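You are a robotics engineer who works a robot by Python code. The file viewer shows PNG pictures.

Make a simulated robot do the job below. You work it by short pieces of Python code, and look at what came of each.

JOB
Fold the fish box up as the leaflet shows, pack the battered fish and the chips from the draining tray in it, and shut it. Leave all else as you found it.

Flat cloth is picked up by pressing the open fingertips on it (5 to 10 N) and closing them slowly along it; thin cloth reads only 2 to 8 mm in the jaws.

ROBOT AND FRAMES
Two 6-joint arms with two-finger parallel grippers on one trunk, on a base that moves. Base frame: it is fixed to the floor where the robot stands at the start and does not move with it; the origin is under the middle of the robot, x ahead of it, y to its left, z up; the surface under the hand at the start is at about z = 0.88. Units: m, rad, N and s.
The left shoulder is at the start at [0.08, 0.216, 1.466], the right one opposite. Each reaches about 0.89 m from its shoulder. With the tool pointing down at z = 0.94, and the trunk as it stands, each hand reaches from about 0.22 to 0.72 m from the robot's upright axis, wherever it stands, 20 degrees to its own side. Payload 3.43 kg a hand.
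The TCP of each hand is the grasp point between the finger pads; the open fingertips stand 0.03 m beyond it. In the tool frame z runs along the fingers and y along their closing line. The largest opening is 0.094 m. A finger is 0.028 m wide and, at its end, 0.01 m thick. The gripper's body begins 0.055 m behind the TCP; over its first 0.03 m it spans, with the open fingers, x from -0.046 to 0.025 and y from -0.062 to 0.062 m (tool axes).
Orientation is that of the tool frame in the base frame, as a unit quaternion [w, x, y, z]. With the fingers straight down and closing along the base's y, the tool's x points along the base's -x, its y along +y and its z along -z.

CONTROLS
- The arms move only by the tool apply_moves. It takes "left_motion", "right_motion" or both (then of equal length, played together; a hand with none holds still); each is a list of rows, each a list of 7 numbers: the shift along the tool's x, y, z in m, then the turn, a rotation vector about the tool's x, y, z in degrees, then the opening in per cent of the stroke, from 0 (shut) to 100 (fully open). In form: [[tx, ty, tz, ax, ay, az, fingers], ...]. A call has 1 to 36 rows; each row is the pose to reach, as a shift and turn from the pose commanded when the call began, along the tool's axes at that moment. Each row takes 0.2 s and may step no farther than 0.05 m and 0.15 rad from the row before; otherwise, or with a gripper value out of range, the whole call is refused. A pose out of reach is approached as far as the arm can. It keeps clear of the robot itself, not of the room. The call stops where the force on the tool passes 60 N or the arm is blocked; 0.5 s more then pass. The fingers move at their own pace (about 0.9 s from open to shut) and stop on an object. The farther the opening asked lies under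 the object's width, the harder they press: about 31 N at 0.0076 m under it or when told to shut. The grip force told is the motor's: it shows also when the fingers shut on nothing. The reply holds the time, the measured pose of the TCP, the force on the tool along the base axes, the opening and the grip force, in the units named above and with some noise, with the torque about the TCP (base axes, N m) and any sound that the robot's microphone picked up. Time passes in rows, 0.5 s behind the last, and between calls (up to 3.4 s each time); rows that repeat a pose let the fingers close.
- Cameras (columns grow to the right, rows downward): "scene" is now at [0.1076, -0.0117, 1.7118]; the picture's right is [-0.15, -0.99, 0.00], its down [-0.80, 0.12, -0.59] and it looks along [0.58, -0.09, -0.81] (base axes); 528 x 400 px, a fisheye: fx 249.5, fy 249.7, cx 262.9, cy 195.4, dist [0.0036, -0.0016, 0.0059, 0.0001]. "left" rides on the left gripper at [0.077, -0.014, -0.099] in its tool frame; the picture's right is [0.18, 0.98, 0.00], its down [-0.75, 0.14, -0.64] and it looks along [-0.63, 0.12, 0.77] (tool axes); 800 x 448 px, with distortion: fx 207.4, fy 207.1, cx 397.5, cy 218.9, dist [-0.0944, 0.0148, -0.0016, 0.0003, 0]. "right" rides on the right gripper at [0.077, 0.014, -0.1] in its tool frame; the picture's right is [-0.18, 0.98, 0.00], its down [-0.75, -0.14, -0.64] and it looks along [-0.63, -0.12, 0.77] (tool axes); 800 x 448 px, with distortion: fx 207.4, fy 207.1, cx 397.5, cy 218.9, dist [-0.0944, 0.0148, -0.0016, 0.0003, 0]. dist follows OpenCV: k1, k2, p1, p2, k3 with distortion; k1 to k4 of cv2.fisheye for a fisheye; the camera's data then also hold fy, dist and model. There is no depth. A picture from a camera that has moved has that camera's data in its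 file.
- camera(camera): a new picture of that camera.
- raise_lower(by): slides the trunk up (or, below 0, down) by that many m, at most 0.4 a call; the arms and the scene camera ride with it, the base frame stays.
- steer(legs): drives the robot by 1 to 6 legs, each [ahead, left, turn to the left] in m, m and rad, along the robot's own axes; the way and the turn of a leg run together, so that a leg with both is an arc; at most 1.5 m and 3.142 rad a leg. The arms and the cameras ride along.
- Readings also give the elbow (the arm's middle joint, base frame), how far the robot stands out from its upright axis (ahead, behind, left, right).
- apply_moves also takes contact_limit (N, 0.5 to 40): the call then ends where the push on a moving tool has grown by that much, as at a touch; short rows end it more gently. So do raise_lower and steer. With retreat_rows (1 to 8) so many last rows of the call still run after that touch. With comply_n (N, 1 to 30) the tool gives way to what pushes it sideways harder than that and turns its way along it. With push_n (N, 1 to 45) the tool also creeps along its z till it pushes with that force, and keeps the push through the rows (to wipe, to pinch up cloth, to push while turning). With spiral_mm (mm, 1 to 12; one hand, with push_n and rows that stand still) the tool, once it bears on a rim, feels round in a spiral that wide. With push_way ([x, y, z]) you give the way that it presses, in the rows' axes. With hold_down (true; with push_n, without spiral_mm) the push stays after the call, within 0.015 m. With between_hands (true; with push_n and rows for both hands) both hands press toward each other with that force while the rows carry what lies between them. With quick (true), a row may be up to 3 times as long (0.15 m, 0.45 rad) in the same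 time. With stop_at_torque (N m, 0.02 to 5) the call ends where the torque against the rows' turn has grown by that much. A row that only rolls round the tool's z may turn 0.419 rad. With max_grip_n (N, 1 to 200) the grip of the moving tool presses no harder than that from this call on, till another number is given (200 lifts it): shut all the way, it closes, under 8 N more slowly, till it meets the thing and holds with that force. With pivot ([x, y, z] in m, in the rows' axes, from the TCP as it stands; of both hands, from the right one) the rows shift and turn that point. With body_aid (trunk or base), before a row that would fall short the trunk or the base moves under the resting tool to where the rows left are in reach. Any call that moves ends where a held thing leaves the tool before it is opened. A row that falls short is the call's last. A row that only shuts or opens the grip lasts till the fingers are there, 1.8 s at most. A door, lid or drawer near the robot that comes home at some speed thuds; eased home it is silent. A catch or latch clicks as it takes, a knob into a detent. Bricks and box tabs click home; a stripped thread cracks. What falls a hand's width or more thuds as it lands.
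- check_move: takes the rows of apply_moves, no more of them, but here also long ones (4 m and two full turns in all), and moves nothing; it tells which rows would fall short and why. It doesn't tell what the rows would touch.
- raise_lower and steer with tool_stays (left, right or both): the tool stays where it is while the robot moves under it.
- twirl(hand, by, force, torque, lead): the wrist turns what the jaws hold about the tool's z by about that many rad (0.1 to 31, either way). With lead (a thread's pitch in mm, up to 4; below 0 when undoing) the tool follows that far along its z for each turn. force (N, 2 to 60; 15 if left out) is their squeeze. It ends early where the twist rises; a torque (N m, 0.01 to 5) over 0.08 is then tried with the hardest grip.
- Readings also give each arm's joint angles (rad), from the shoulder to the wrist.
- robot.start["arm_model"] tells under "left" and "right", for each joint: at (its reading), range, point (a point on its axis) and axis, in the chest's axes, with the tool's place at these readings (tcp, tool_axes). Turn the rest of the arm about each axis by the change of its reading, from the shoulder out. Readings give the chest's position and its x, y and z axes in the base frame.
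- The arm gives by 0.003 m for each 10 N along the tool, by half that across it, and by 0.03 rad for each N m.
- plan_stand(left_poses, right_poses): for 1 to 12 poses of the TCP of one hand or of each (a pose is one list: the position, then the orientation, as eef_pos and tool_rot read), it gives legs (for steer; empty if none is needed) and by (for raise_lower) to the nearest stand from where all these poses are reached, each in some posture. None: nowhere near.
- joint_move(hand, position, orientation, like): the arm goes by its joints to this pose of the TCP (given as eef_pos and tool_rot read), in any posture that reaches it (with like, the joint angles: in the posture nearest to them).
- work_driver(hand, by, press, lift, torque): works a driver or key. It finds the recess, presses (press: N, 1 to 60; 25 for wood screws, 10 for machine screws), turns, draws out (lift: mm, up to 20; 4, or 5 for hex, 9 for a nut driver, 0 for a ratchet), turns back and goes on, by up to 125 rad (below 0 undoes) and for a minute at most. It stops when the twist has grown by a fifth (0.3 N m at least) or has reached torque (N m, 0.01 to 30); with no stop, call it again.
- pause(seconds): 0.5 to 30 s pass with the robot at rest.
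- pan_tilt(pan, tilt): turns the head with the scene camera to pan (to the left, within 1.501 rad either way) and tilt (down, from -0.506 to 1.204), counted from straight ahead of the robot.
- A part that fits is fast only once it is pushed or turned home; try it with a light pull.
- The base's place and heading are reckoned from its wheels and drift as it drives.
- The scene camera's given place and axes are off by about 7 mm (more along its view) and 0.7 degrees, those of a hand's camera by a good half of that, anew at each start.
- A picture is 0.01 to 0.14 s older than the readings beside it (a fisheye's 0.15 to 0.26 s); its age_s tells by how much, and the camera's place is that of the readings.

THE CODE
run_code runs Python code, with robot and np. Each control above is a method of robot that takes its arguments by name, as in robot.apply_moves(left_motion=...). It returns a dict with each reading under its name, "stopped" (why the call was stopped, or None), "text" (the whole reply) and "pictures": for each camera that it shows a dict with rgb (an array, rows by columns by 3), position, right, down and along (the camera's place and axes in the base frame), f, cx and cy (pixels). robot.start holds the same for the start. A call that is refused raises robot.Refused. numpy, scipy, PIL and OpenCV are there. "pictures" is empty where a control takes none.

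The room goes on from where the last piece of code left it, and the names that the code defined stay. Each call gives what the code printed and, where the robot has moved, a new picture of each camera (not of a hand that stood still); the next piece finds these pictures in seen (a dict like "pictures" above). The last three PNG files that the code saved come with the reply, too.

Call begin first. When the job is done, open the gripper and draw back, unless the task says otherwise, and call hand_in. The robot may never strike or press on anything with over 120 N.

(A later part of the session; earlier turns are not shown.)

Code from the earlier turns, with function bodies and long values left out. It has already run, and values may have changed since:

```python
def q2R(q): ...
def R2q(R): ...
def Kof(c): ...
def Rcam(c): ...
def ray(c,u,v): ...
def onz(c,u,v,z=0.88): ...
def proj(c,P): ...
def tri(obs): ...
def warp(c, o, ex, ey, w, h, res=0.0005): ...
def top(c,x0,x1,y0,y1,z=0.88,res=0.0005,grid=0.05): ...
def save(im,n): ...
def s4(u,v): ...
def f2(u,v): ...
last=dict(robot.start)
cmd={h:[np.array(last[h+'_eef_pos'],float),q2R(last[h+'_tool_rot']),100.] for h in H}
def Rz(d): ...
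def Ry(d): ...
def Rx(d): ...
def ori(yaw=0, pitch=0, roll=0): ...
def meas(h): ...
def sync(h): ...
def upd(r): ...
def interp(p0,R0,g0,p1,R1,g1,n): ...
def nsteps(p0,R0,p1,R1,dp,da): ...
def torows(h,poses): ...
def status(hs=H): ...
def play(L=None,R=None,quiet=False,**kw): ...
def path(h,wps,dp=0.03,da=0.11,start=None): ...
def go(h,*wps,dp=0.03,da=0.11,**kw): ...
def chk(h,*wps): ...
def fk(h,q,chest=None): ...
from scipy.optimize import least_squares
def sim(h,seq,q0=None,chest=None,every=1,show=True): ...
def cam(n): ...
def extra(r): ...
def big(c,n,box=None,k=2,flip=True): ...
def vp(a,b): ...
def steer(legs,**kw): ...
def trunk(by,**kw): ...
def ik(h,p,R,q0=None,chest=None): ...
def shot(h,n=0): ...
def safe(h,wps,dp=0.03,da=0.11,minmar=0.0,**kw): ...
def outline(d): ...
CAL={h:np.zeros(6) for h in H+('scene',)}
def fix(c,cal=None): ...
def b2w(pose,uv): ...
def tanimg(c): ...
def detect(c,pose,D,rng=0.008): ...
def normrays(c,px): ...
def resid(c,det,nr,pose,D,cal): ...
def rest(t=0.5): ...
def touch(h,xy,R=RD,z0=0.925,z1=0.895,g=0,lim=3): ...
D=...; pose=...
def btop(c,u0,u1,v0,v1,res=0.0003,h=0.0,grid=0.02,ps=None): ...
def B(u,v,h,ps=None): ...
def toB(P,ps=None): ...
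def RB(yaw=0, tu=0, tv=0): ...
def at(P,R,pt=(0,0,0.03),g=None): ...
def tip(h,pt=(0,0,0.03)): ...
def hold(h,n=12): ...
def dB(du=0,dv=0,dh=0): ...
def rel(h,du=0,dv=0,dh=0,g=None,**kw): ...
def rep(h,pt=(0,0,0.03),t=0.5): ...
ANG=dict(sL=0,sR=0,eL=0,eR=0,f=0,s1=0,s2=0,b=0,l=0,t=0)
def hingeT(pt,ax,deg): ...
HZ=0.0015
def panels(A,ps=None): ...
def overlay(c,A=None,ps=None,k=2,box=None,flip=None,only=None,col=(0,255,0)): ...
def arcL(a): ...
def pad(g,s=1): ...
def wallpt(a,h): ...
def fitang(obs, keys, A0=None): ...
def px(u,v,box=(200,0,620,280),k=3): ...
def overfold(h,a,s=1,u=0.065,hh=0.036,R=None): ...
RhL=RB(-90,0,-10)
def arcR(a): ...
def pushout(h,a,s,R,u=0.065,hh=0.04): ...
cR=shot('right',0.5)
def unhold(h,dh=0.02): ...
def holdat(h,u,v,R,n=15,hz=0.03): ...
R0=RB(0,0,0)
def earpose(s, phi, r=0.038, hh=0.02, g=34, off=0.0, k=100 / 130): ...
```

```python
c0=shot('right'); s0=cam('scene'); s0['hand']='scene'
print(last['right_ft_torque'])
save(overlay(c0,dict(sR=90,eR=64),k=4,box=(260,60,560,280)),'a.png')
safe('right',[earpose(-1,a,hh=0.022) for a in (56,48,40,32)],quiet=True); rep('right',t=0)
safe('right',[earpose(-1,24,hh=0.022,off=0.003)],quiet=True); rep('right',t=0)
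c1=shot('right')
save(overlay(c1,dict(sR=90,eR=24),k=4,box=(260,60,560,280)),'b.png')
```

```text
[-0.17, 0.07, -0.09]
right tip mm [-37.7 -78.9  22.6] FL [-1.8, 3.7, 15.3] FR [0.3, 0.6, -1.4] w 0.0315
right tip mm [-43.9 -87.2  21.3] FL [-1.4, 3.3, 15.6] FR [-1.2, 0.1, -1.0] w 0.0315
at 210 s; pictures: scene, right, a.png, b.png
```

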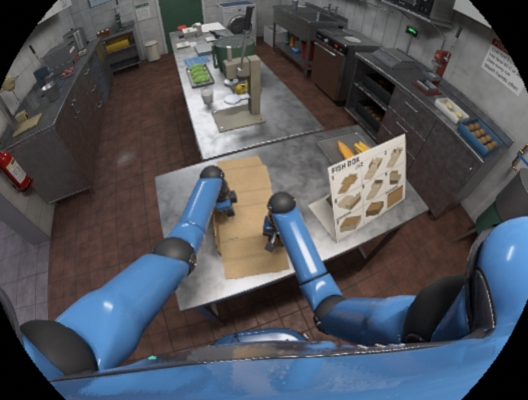

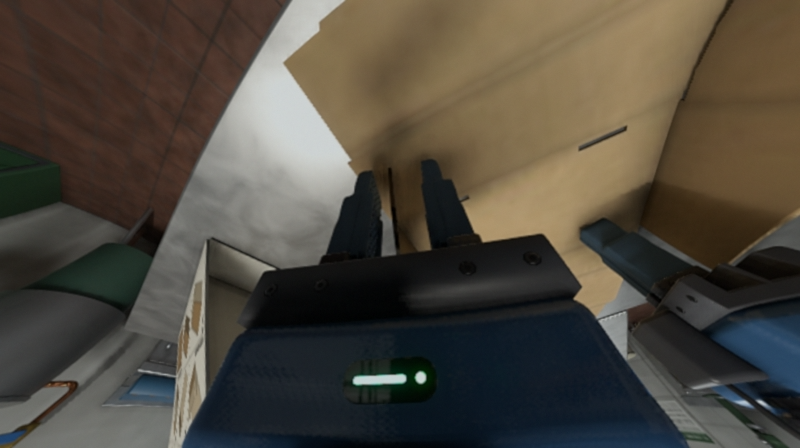

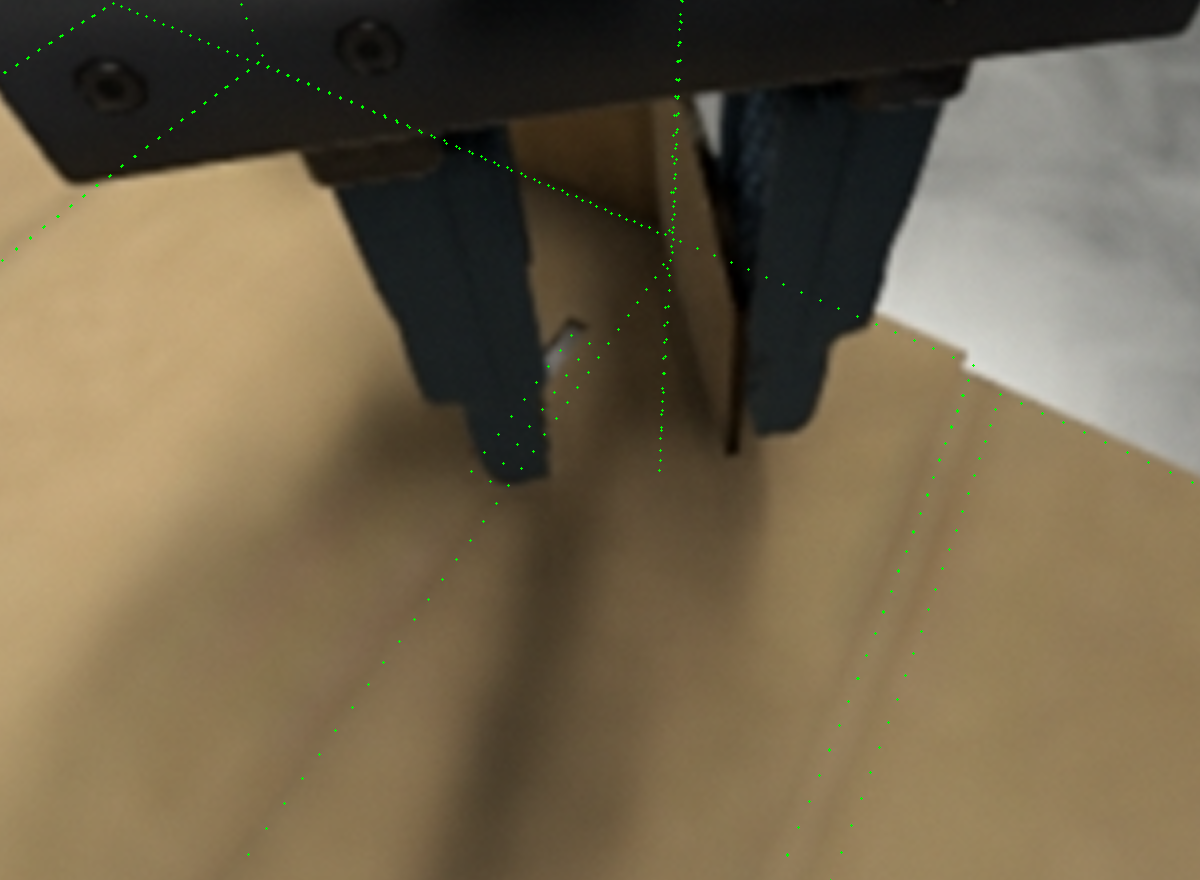

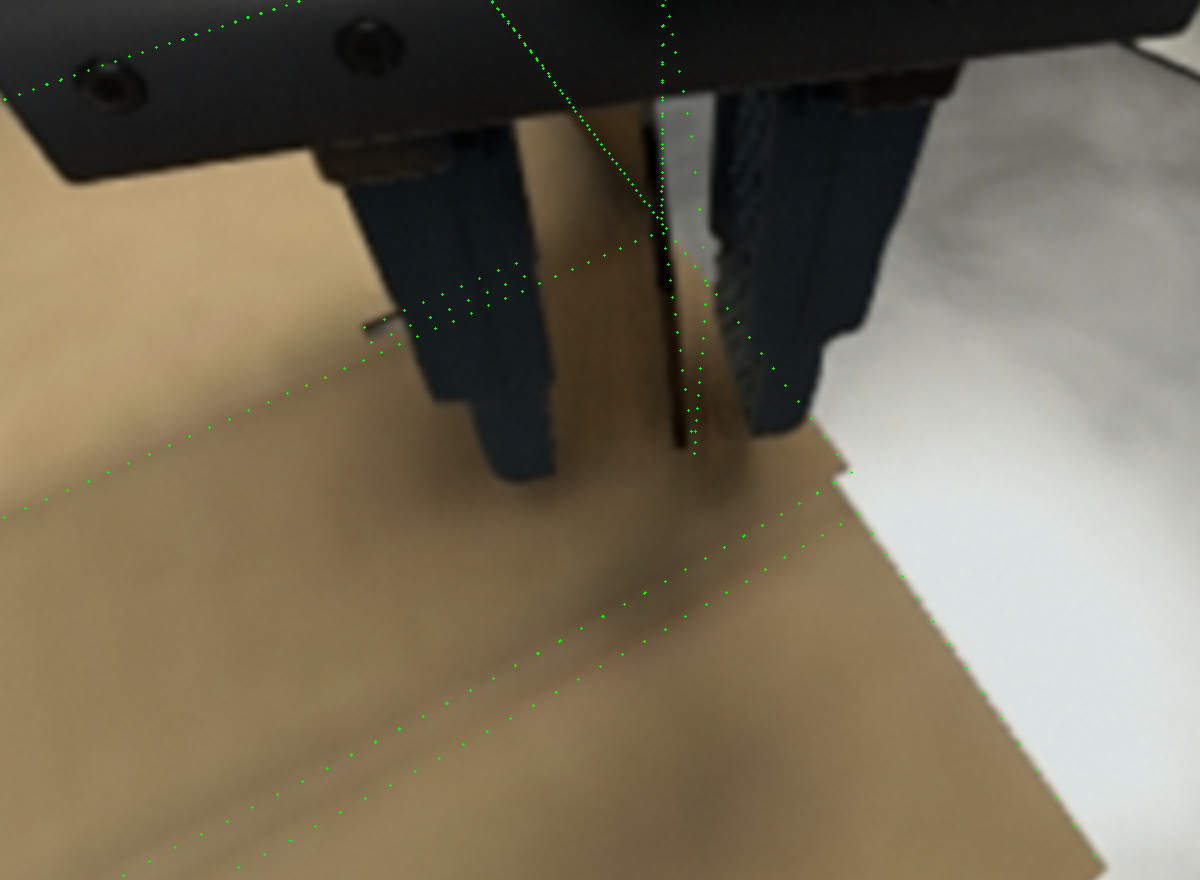

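```python
def earpose2(s,phi,om,r=0.04,hh=0.018,g=34,off=0.0,k=100/130,lean=11,up=0.0):
    T=hingeT((0,s*.1175,HZ),(s,0,0),om)@hingeT((.002,0,HZ),(0,1,0),phi)
    P=(T@[0.002-r,s*(0.1175+hh),-off,1])[:3]+[0,0,up]
    R=RB(s*phi*k,0,0)@Rx(s*lean)
    return at(B(*P),R,(-0.014,s*0.00047*g,0.03),g)
for s_ in (1,-1):
    e=earpose2(s_,0,90); print(s_,e[1][:,2])
go('right',earpose2(-1,24,90,off=0.003),quiet=True); rep('right',t=0)
def om(a): return np.interp(a,[30,80,130],[90,82,82])
for seg in ((32,40,48),(56,64,72),(80,88,96),(104,112,120),(128,134)):
    safe('right',[earpose2(-1,a,om(a)) for a in seg],quiet=True); rep('right',t=0)
    if np.linalg.norm(last['right_force'])>10: break
c0=shot('right')
save(overlay(c0,dict(sR=om(seg[-1]),eR=seg[-1]),k=4,box=(260,60,560,280)),'a.png')
```

```text
1 [ 0.0077 -0.1907 -0.9816]
-1 [-0.0077  0.1907 -0.9816]
right tip mm [-44.9 -87.   24. ] FL [-1.6, 3.4, 15.2] FR [-0.1, -0.5, 0.7] w 0.0315
right tip mm [-28.8 -68.8  23.7] FL [-0.7, 3.4, 15.7] FR [-0.5, -0.7, 0.0] w 0.0317
right tip mm [ -8.2 -62.4  27.7] FL [-0.4, 3.7, 14.0] FR [-1.0, 0.0, 0.2] w 0.0318
right tip mm [ 15.1 -62.6  28.7] FL [-1.1, 2.8, 14.6] FR [-0.3, 0.7, 0.4] w 0.0318
right tip mm [ 35.  -72.1  28.1] FL [-0.8, 2.9, 15.3] FR [-0.8, 1.2, 0.3] w 0.0318
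right tip mm [ 46.6 -81.4  26.7] FL [-0.4, 2.6, 15.1] FR [-0.7, 1.7, 0.4] w 0.0318
at 215 s; pictures: scene, right, a.png
```

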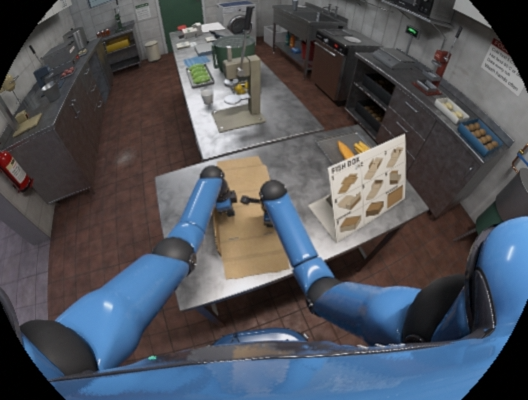

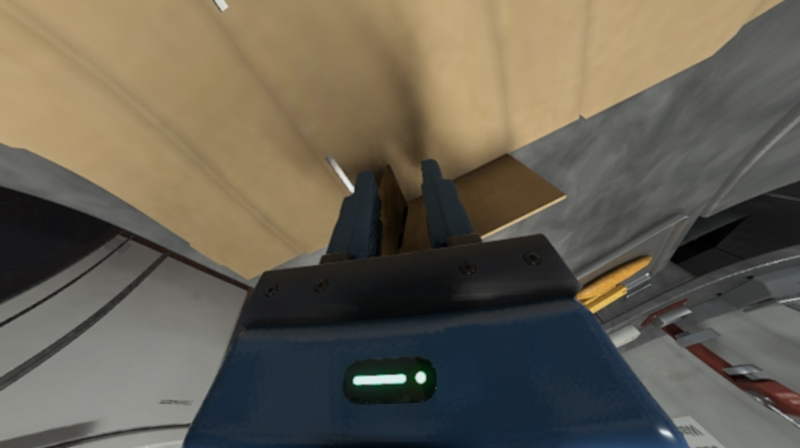

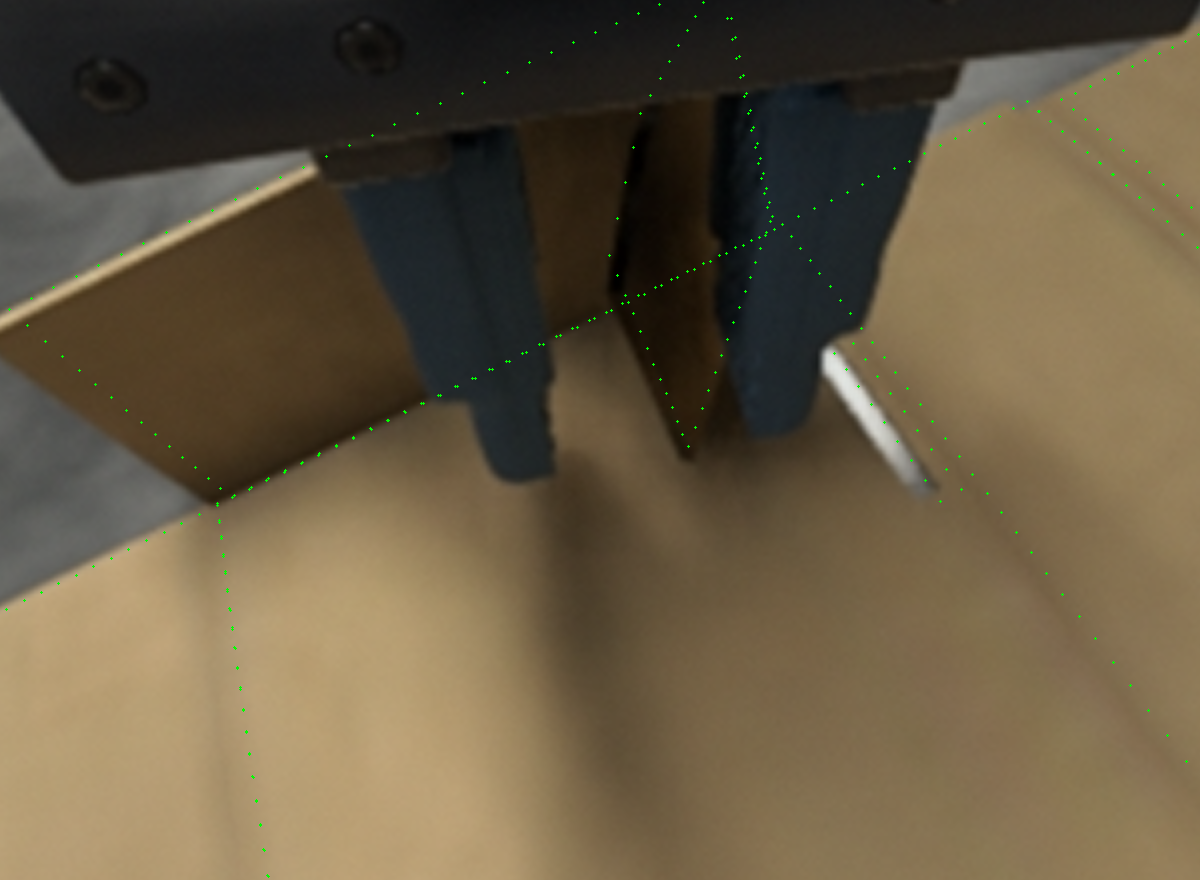

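```python
safe('right',[earpose2(-1,a,84) for a in (124,114,104,94,84,76)],quiet=True)
safe('right',[earpose2(-1,76,84,up=0.07)],dp=0.015,quiet=True)
safe('right',[at(B(0.0,-0.10,0.09),RB(0,5,0),g=100)],quiet=True)
c0=shot('right',0.5)
save(overlay(c0,dict(sR=88,eR=90),k=4,box=(260,40,560,260)),'a.png')
```

```text
at 222 s; pictures: scene, right, a.png
```

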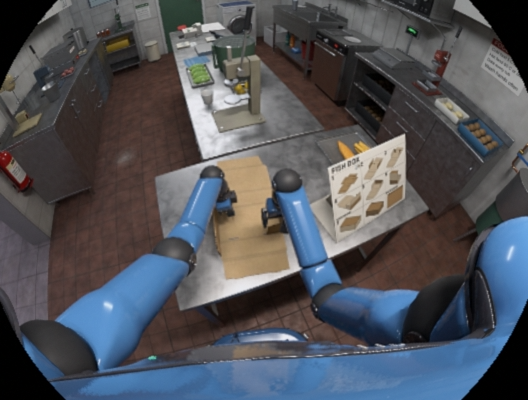

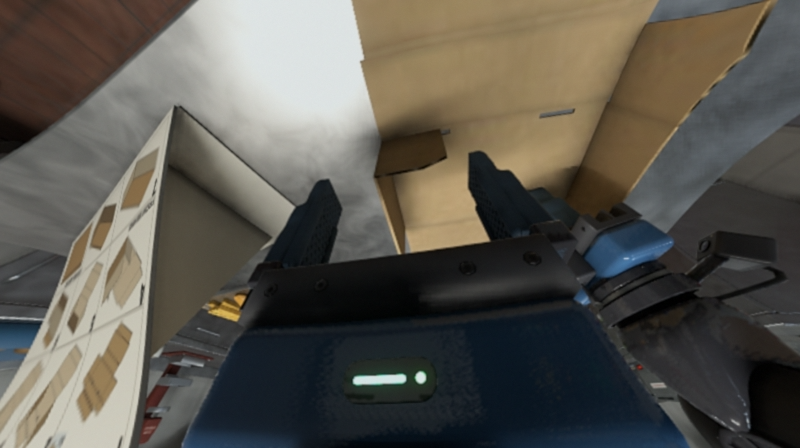

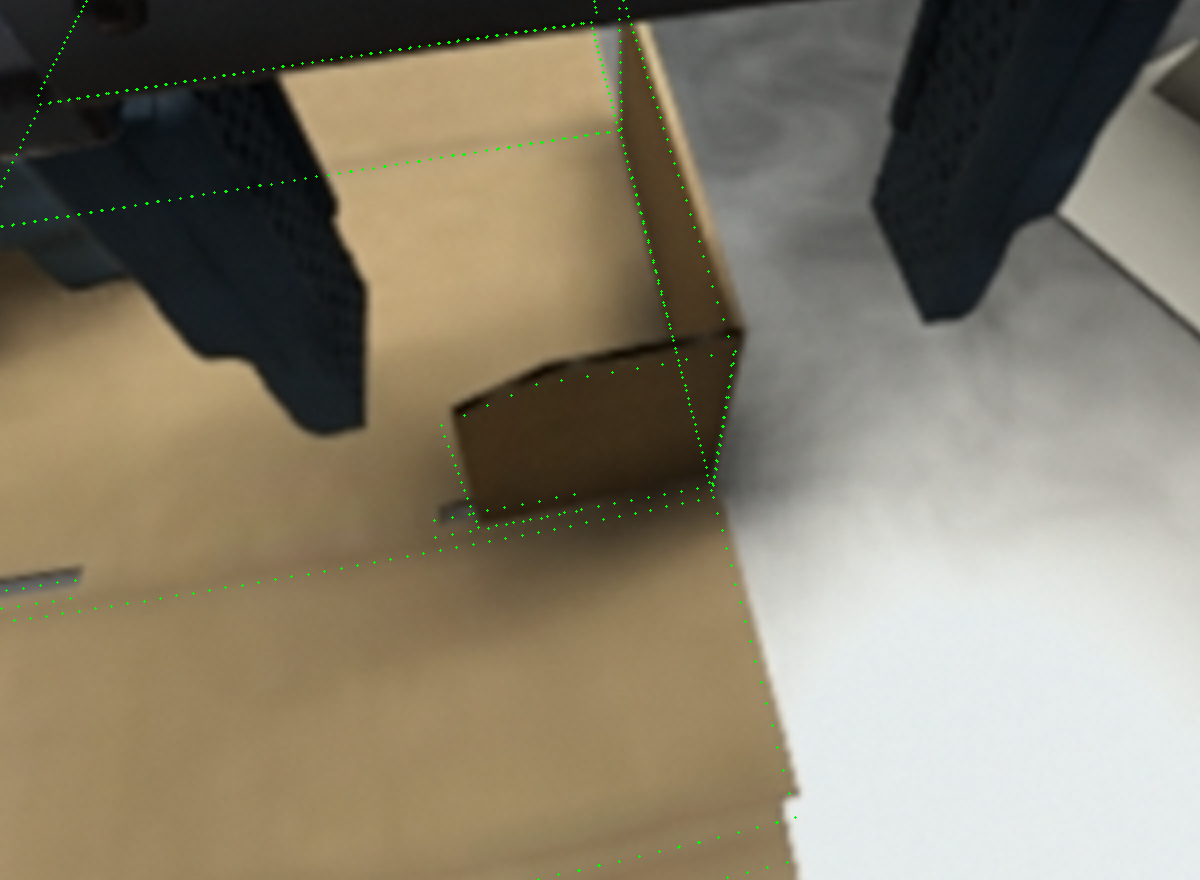

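```python
def refit(cs,segs,rng=0.007,show=True):
    global pose
    ps=pose.copy()
    for rg in (rng,0.005):
        dets=[]
        for c in cs:
            d=detect(c,ps,D,rg)
            d=d[np.isin(d[:,0].astype(int)%11,segs)] if len(d) else np.zeros((0,3))
            dets.append(d)
        use=[(c,d,normrays(c,d[:,1:])) for c,d in zip(cs,dets) if len(d)]
        F=lambda x: np.concatenate([resid(c,d,n,np.r_[x,0.882],D,CAL[c['hand']]) for c,d,n in use]+[(x-pose[:3])*[20,20,2]])
        s=least_squares(F,ps[:3],loss='soft_l1',x_scale=0.001); ps[:3]=s.x
    if show: print('refit',[np.bincount(d[:,0].astype(int),minlength=22).tolist() for d in dets],'rms %.2f'%np.sqrt(np.mean(s.fun**2)),'shift mm',np.round((ps-pose)[:2]*1000,1),'deg %.2f'%np.degrees(ps[2]-pose[2]))
    pose=ps
ANG.update(sR=86,eR=90)
unhold('left',0.085)
safe('left',[at(B(0.03,0.17,0.095),RB(-40,0,0),g=0),at(B(-0.06,0.16,0.09),RB(0,8,0),g=100)],quiet=True)
cL=shot('left',0.5)
safe('right',[at(B(-0.06,-0.06,0.09),RB(0,8,0),g=100)],quiet=True)
cR=shot('right',0.5)
refit([cL,cR],[4,5,6,7,8,9])
save(overlay(cL,k=2,box=(100,0,700,280)),'a.png');save(overlay(cR,k=2,box=(100,0,700,280)),'b.png')
```

```text
refit [[0, 0, 0, 0, 7, 0, 2, 0, 0, 0, 0, 0, 0, 0, 0, 4, 0, 0, 0, 6, 0, 0], [0, 0, 0, 0, 6, 1, 0, 0, 0, 0, 0, 0, 0, 0, 0, 7, 5, 2, 2, 0, 0, 0]] rms 0.80 shift mm [ 1.7 -0.7] deg 0.33
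at 231 s; pictures: scene, right, left, a.png, b.png
```

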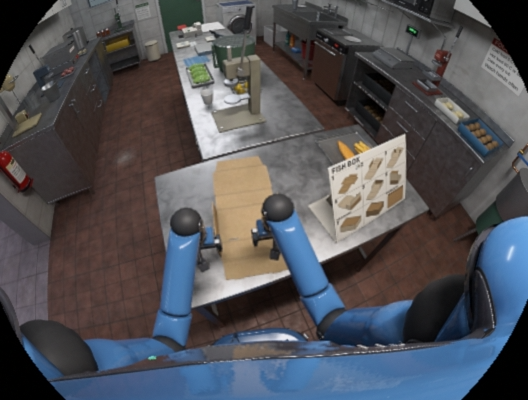

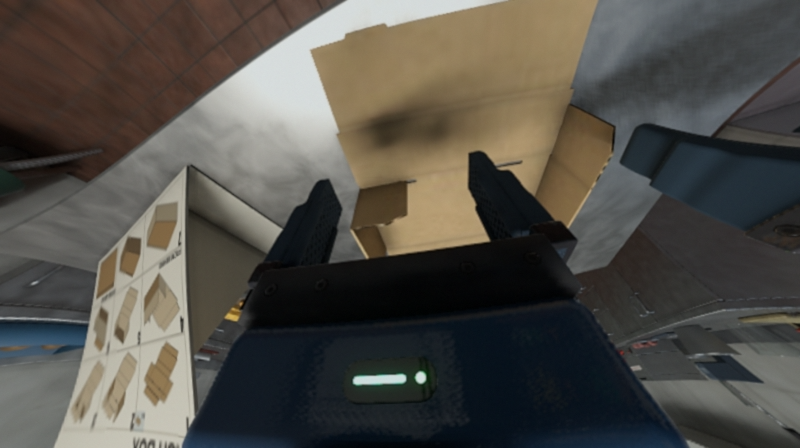

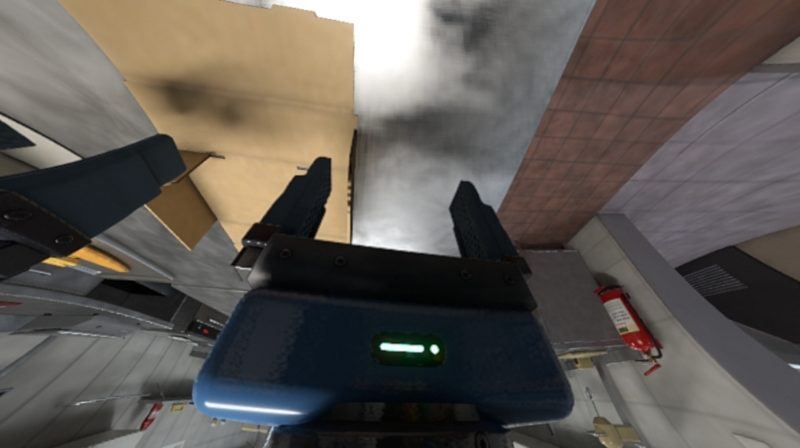

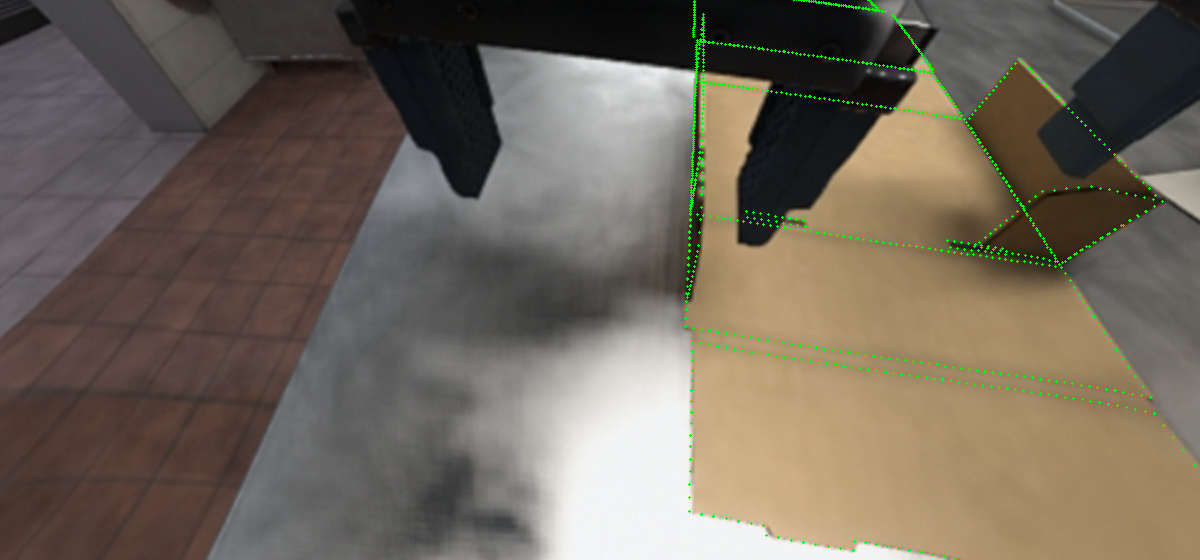

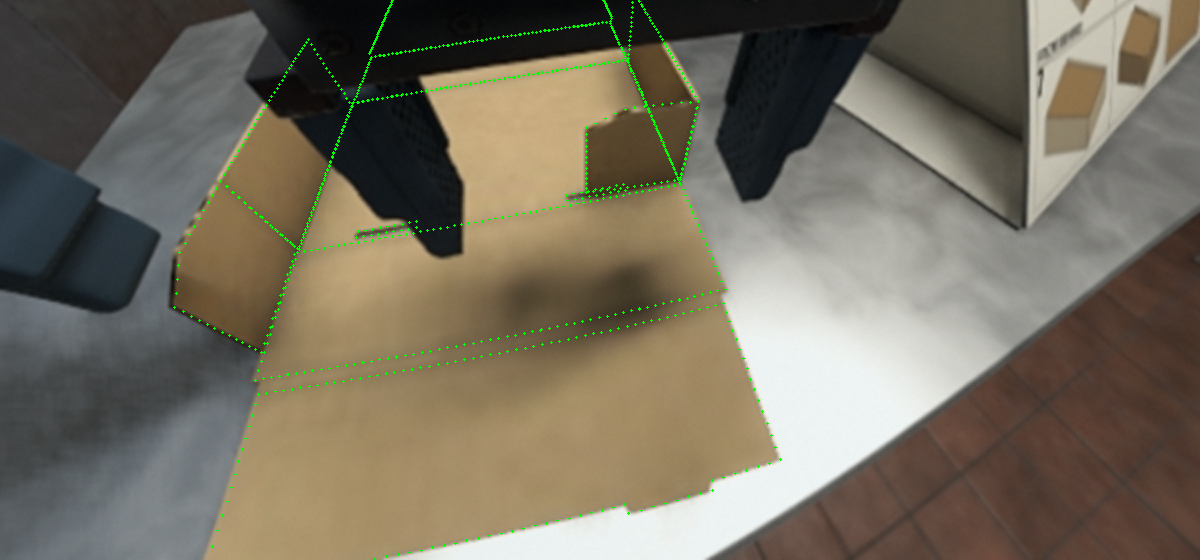

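```python
Rh=RB(90,0,10)
safe('right',[at(B(0.03,-0.06,0.095),RB(45,3,5),g=0),at(B(0.10,-0.055,0.095),Rh,g=0)],quiet=True)
holdat('right',0.10,-0.055,Rh,15)
safe('left',[at(B(0.065,0.142,0.085),RB(0,0,-2),pad(50),50)],quiet=True)
overfold('left',134,s=1,R=RB(0,0,-2),hh=0.034)
safe('left',[earpose2(1,0,88,off=0.014,up=0.07),earpose2(1,0,88,off=0.014)],dp=0.015,quiet=True)
def om(a): return np.interp(a,[10,70,130],[88,81,81])
for seg in ((0,8,16,24),(32,40,48),(56,64,72),(80,88,96),(104,112,120),(128,133)):
    safe('left',[earpose2(1,a,om(a)) for a in seg],quiet=True); rep('left',t=0)
    if np.linalg.norm(last['left_force'])>8: break
```

```text
hold right  [ 0.1003 -0.0543  0.0056] [-3.9, -3.5, 15.8]
left tip mm [65.1 86.7 36. ] FL [-0.7, 3.6, 2.5] FR [-1.7, -3.1, 14.7] w 0.0471
bent to 131.4652329250039
left tip mm [-43.7  84.1  22.5] FL [-0.3, 0.9, -0.4] FR [-2.2, -2.6, 14.8] w 0.0318
left tip mm [-27.8  68.   27.1] FL [-0.5, 1.6, -0.5] FR [-1.9, -2.4, 14.7] w 0.0317
left tip mm [-7.  61.9 28.5] FL [-1.8, -0.3, -0.9] FR [-2.4, -3.0, 14.2] w 0.0317
left tip mm [16.1 62.5 29.5] FL [-0.4, -0.3, 1.0] FR [-1.0, -3.2, 14.6] w 0.0316
left tip mm [37.  71.1 28.8] FL [-0.5, 0.6, -0.2] FR [-1.5, -1.9, 14.9] w 0.0317
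left tip mm [46.3 78.4 27.8] FL [-0.9, -0.5, -0.6] FR [-1.7, -0.7, 14.1] w 0.0316
at 254 s; pictures: scene, right, left
```

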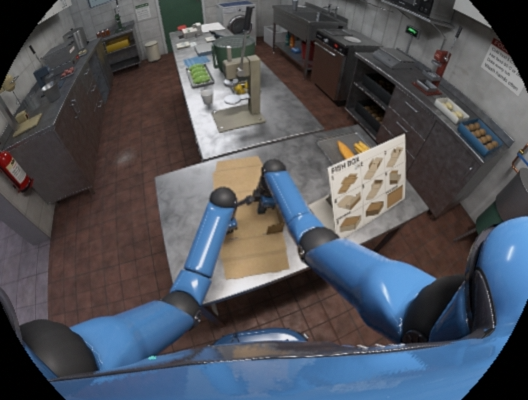

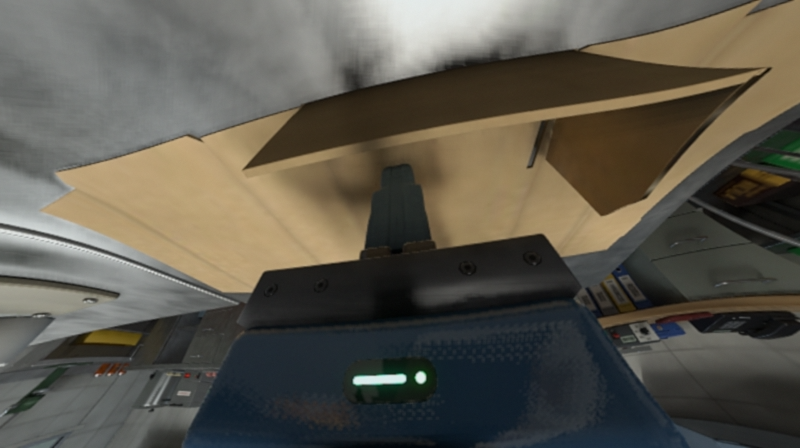

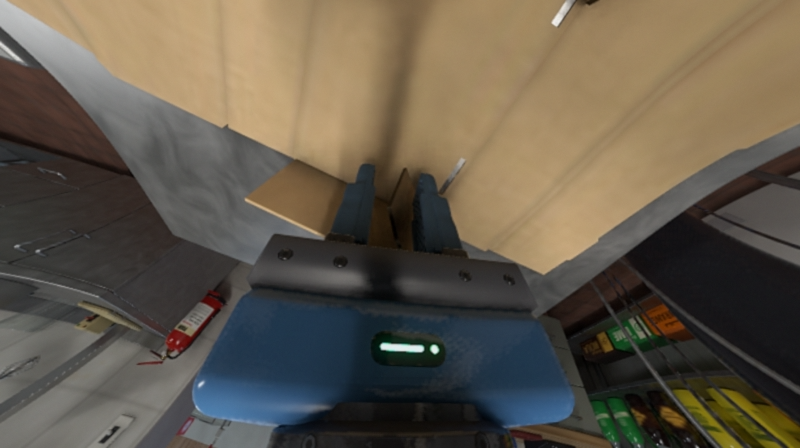

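```python
safe('left',[earpose2(1,a,84) for a in (124,114,104,94,84,76)],quiet=True)
safe('left',[earpose2(1,76,84,up=0.07)],dp=0.015,quiet=True)
safe('left',[at(B(0.0,0.09,0.09),RB(0,5,0),g=100)],quiet=True)
c0=shot('left',0.5)
save(overlay(c0,dict(sL=88,eL=90),k=4,box=(160,40,500,260)),'a.png')
```

```text
at 262 s; pictures: scene, left, a.png
```

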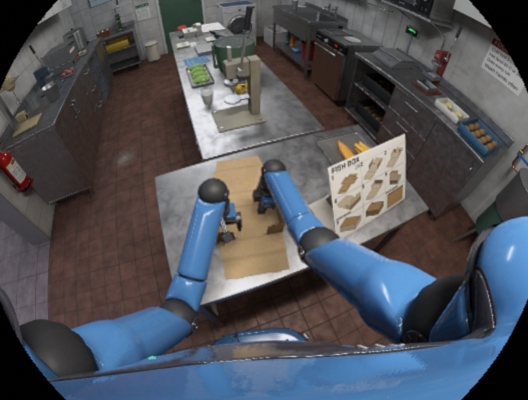

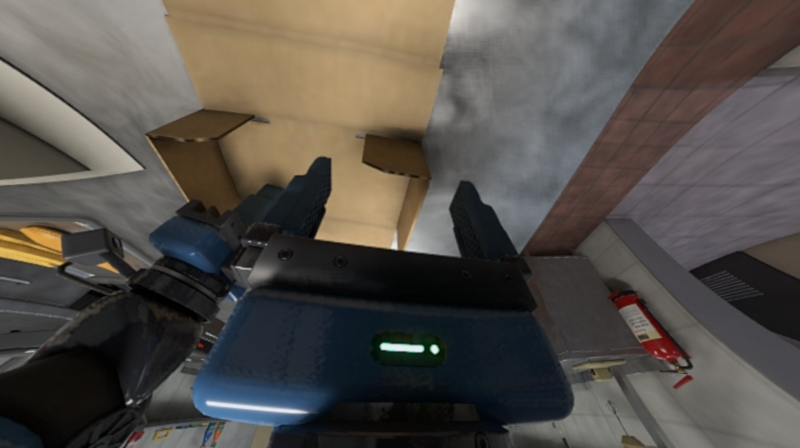

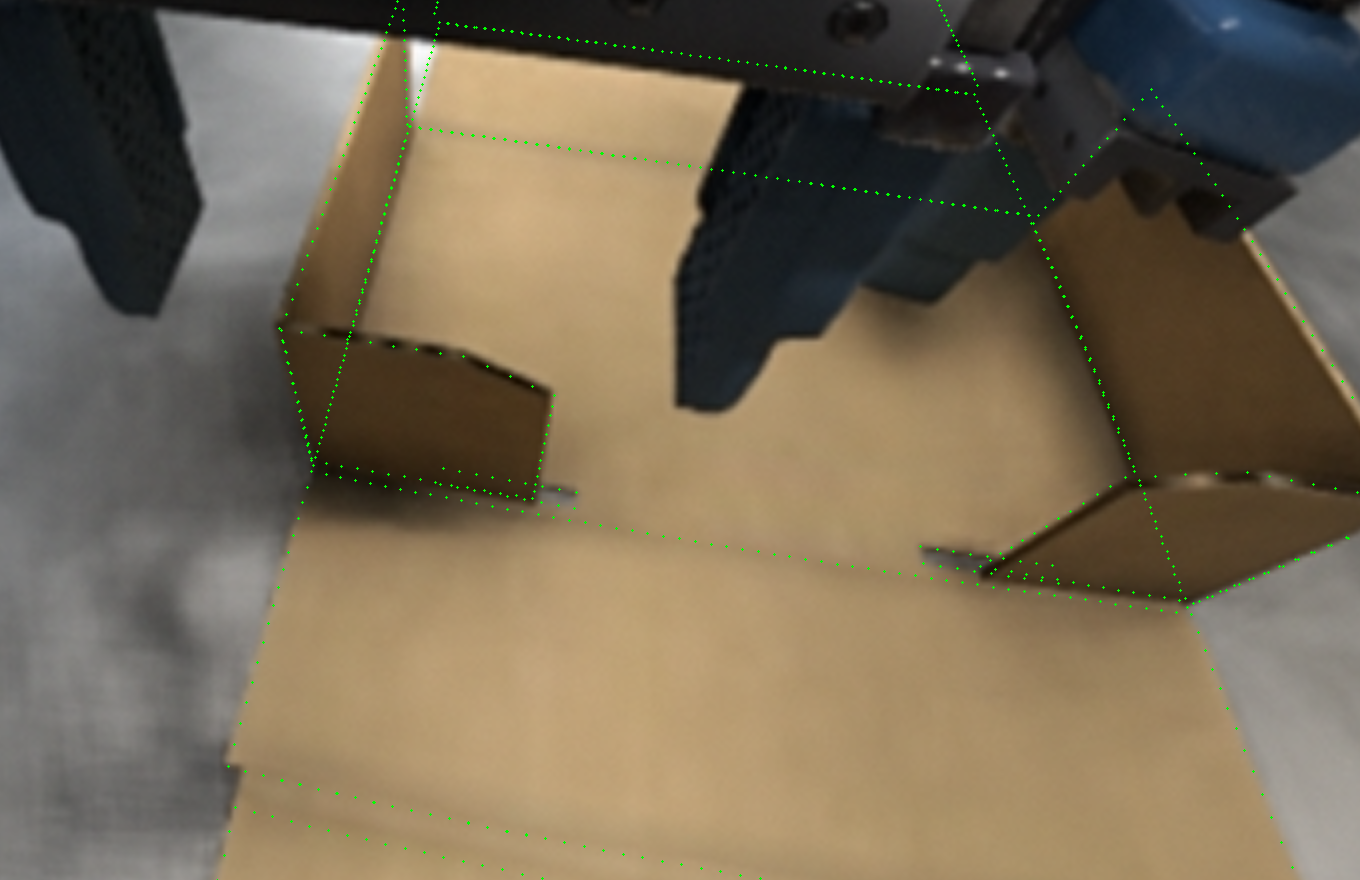

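```python
ANG.update(sL=88,eL=90)
safe('left',[at(B(-0.10,0.14,0.085),RB(0,14,0),g=100)],quiet=True)
unhold('right',0.004)
r=robot.apply_moves(right_motion=[[0,0,0,0,0,0,0]]*5,push_n=6); upd(r); sync('right'); rep('right')
p0=cmd['right'][0].copy()
rel('right',du=-0.06,dp=0.006); rep('right')
pose[:2]+= (meas('right')[0]-p0)[:2]
cL=shot('left',0.5)
save(overlay(cL,k=2,box=(100,0,700,280)),'a.png')
```

```text
right tip mm [ 99.6 -54.    6.1] FL [-0.1, -0.9, 0.3] FR [0.0, 0.1, 7.0] w 0.0
  right p [0.5977 0.0584 0.9156] err mm [ 0.8 -0.6  0. ] deg 0.1 F [1.3, 0.3, 4.5] w 0.0 gf 21.4
right tip mm [ 40.5 -54.7   6. ] FL [0.1, 1.4, -0.1] FR [2.1, -0.4, 6.2] w 0.0
at 269 s; pictures: scene, right, left, a.png
```

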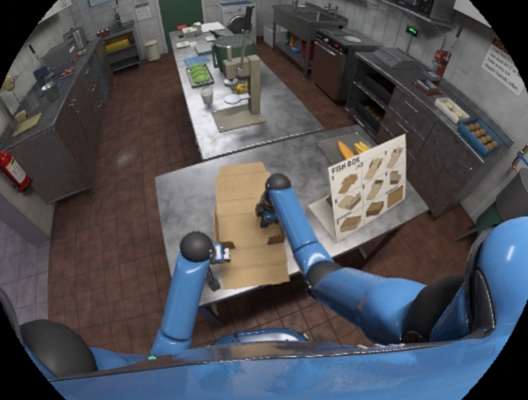

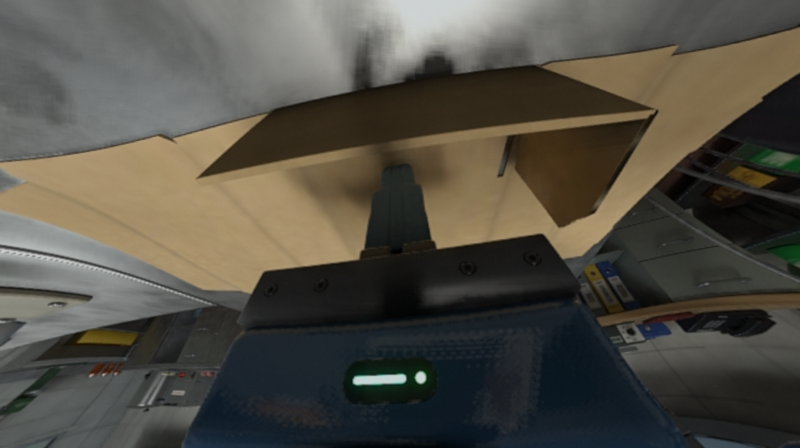

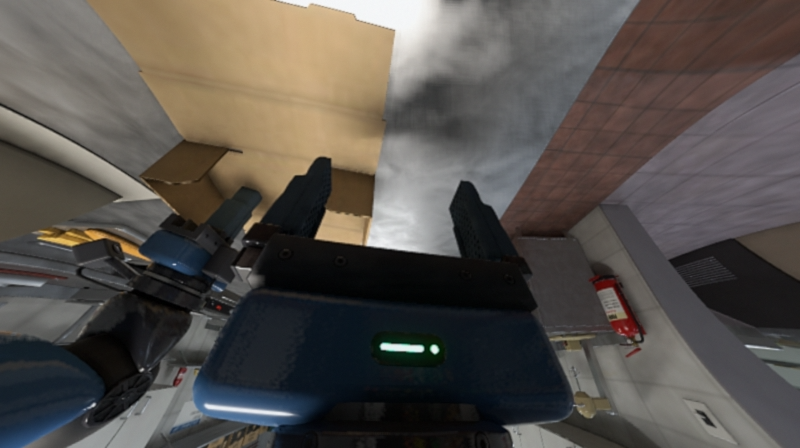

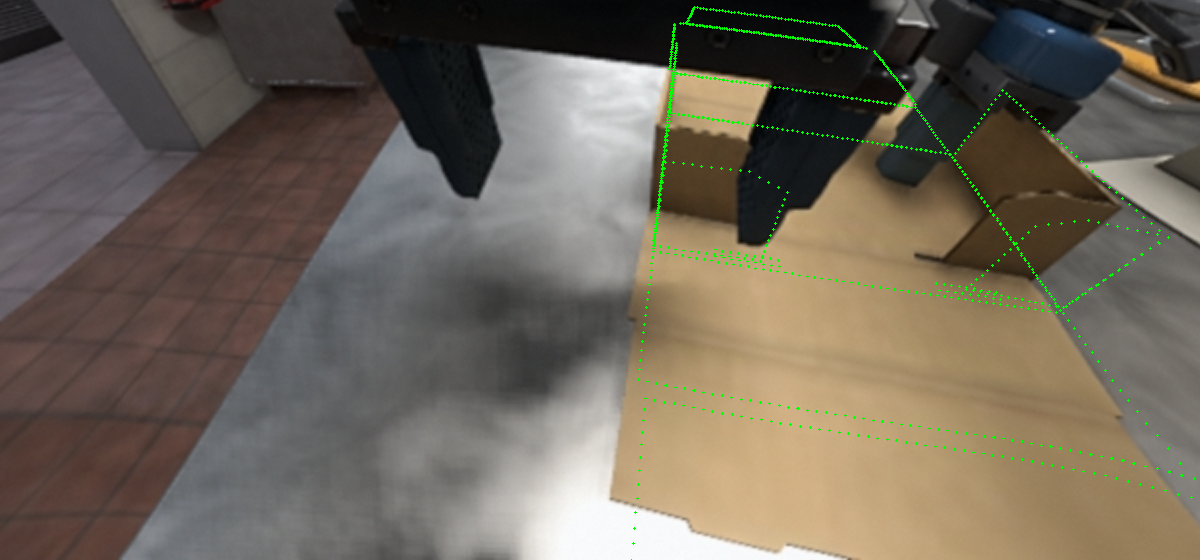

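```python
def fitall(obs,keys=(),fitpose=True,apply=True):
    global pose
    keys=list(keys)
    def f(x):
        A={**ANG,**dict(zip(keys,x[3:]))};P=panels(A); ps=np.r_[x[:3],0.882]
        r=np.nan_to_num(np.concatenate([proj(fix(c),B(*P[n][i],ps))[0]-[u,v] for c,n,i,u,v in obs]),nan=500)
        return np.r_[r,(x[:3]-pose[:3])*(np.array([3,3,0.3]) if fitpose else 1e5)]
    s=least_squares(f,np.r_[pose[:3],[ANG[k] for k in keys]],x_scale=np.r_[0.001,0.001,0.01,np.ones(len(keys))])
    print('pose',s.x[:2],'yaw %.1f'%np.degrees(s.x[2]),{k:round(float(v),1) for k,v in zip(keys,s.x[3:])},'res',np.round(s.fun[:-3],1))
    if apply: pose=np.r_[s.x[:3],0.882]; ANG.update({k:float(v) for k,v in zip(keys,s.x[3:])})
bx=dict(box=(100,0,700,280),k=2)
fitall([(cL,'s2',2,*px(611,498,**bx)),(cL,'f',2,*px(629,319,**bx)),(cL,'f',3,*px(1121,417,**bx))])
safe('left',[at(B(-0.15,0.07,0.07),RB(0,14,0),g=100)],quiet=True)
cL2=shot('left',0.5)
refit([cL,cL2],[4,5,6,7])
save(btop(cL2,-0.22,0.02,-0.2,0.2),'a.png')
```

```text
pose [0.5191 0.1192] yaw 0.3 {} res [ 1.  -0.9 -0.1  1.4 -1.3  1.2]
refit [[0, 0, 0, 0, 7, 0, 2, 0, 0, 0, 0, 0, 0, 0, 0, 4, 0, 0, 0, 0, 0, 0], [0, 0, 0, 0, 7, 5, 2, 2, 0, 0, 0, 0, 0, 0, 0, 7, 5, 2, 2, 0, 0, 0]] rms 0.74 shift mm [-1.3 -0.3] deg -0.04
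at 271 s; pictures: scene, left, a.png
```

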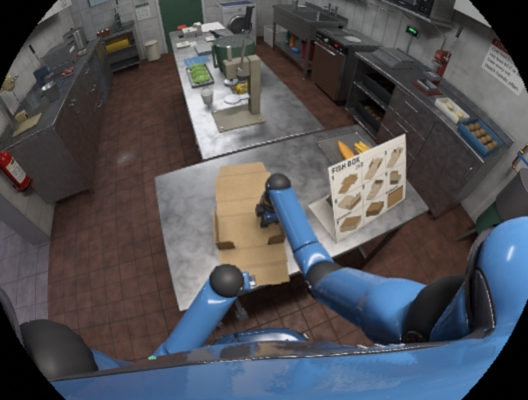

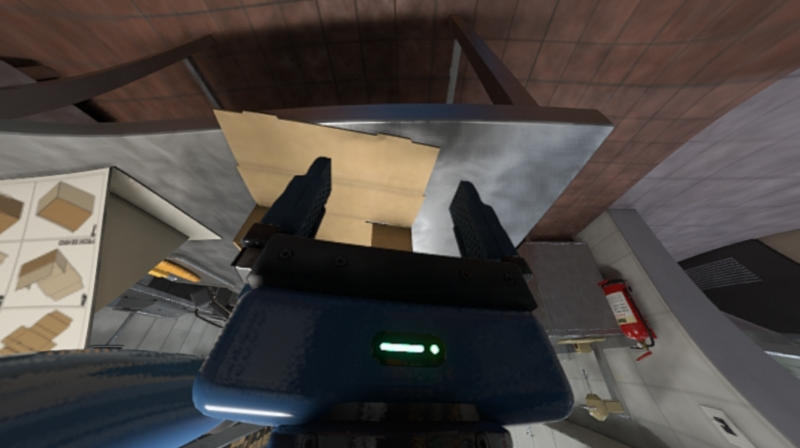

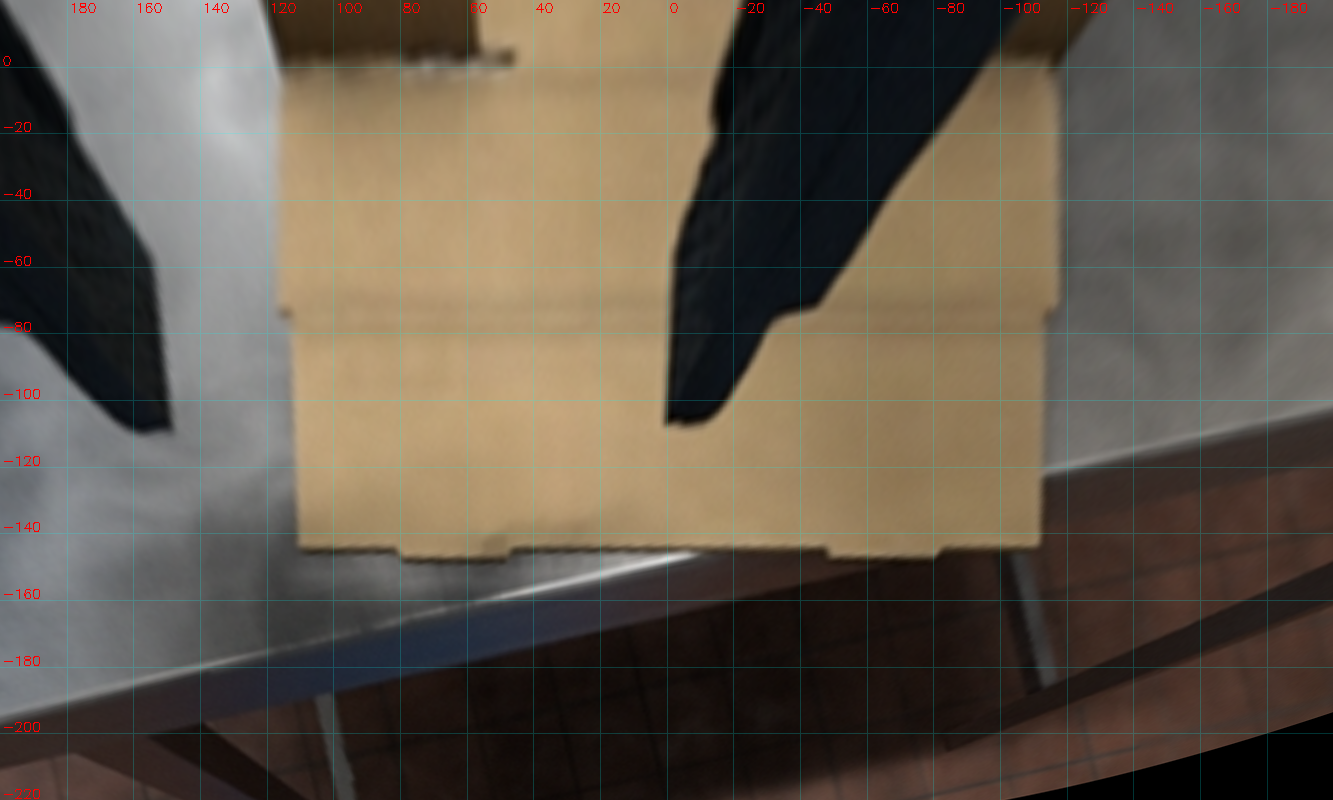

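```python
unhold('right',0.012)
Rh=RB(90,0,10)
safe('right',[at(B(0.115,-0.05,0.018),Rh,g=0),at(B(0.115,-0.05,0.009),Rh,g=0)],quiet=True)
r=robot.apply_moves(right_motion=[[0,0,0,0,0,0,0]]*6,push_n=12); upd(r); sync('right'); rep('right')
safe('left',[at(B(-0.16,0.09,0.07),RB(0,12,0),g=100)],quiet=True)
p0=cmd['right'][0].copy()
rel('right',du=-0.04,dp=0.005); rep('right')
pose[:2]+= (meas('right')[0]-p0)[:2]
cL=shot('left',0.5)
save(btop(cL,-0.22,0.02,-0.2,0.2),'a.png')
```

```text
right tip mm [116.2 -50.6   4.7] FL [0.3, -0.7, -0.5] FR [-1.3, -2.9, 11.7] w 0.0
  right p [0.5965 0.0654 0.9147] err mm [2.6 1.9 0.4] deg 0.3 F [4.7, -0.8, 8.7] w 0.0 gf 21.2
right tip mm [ 79.  -48.8   5. ] FL [0.3, 0.6, -0.5] FR [4.4, -0.7, 9.7] w 0.0
at 280 s; pictures: scene, right, left, a.png
```

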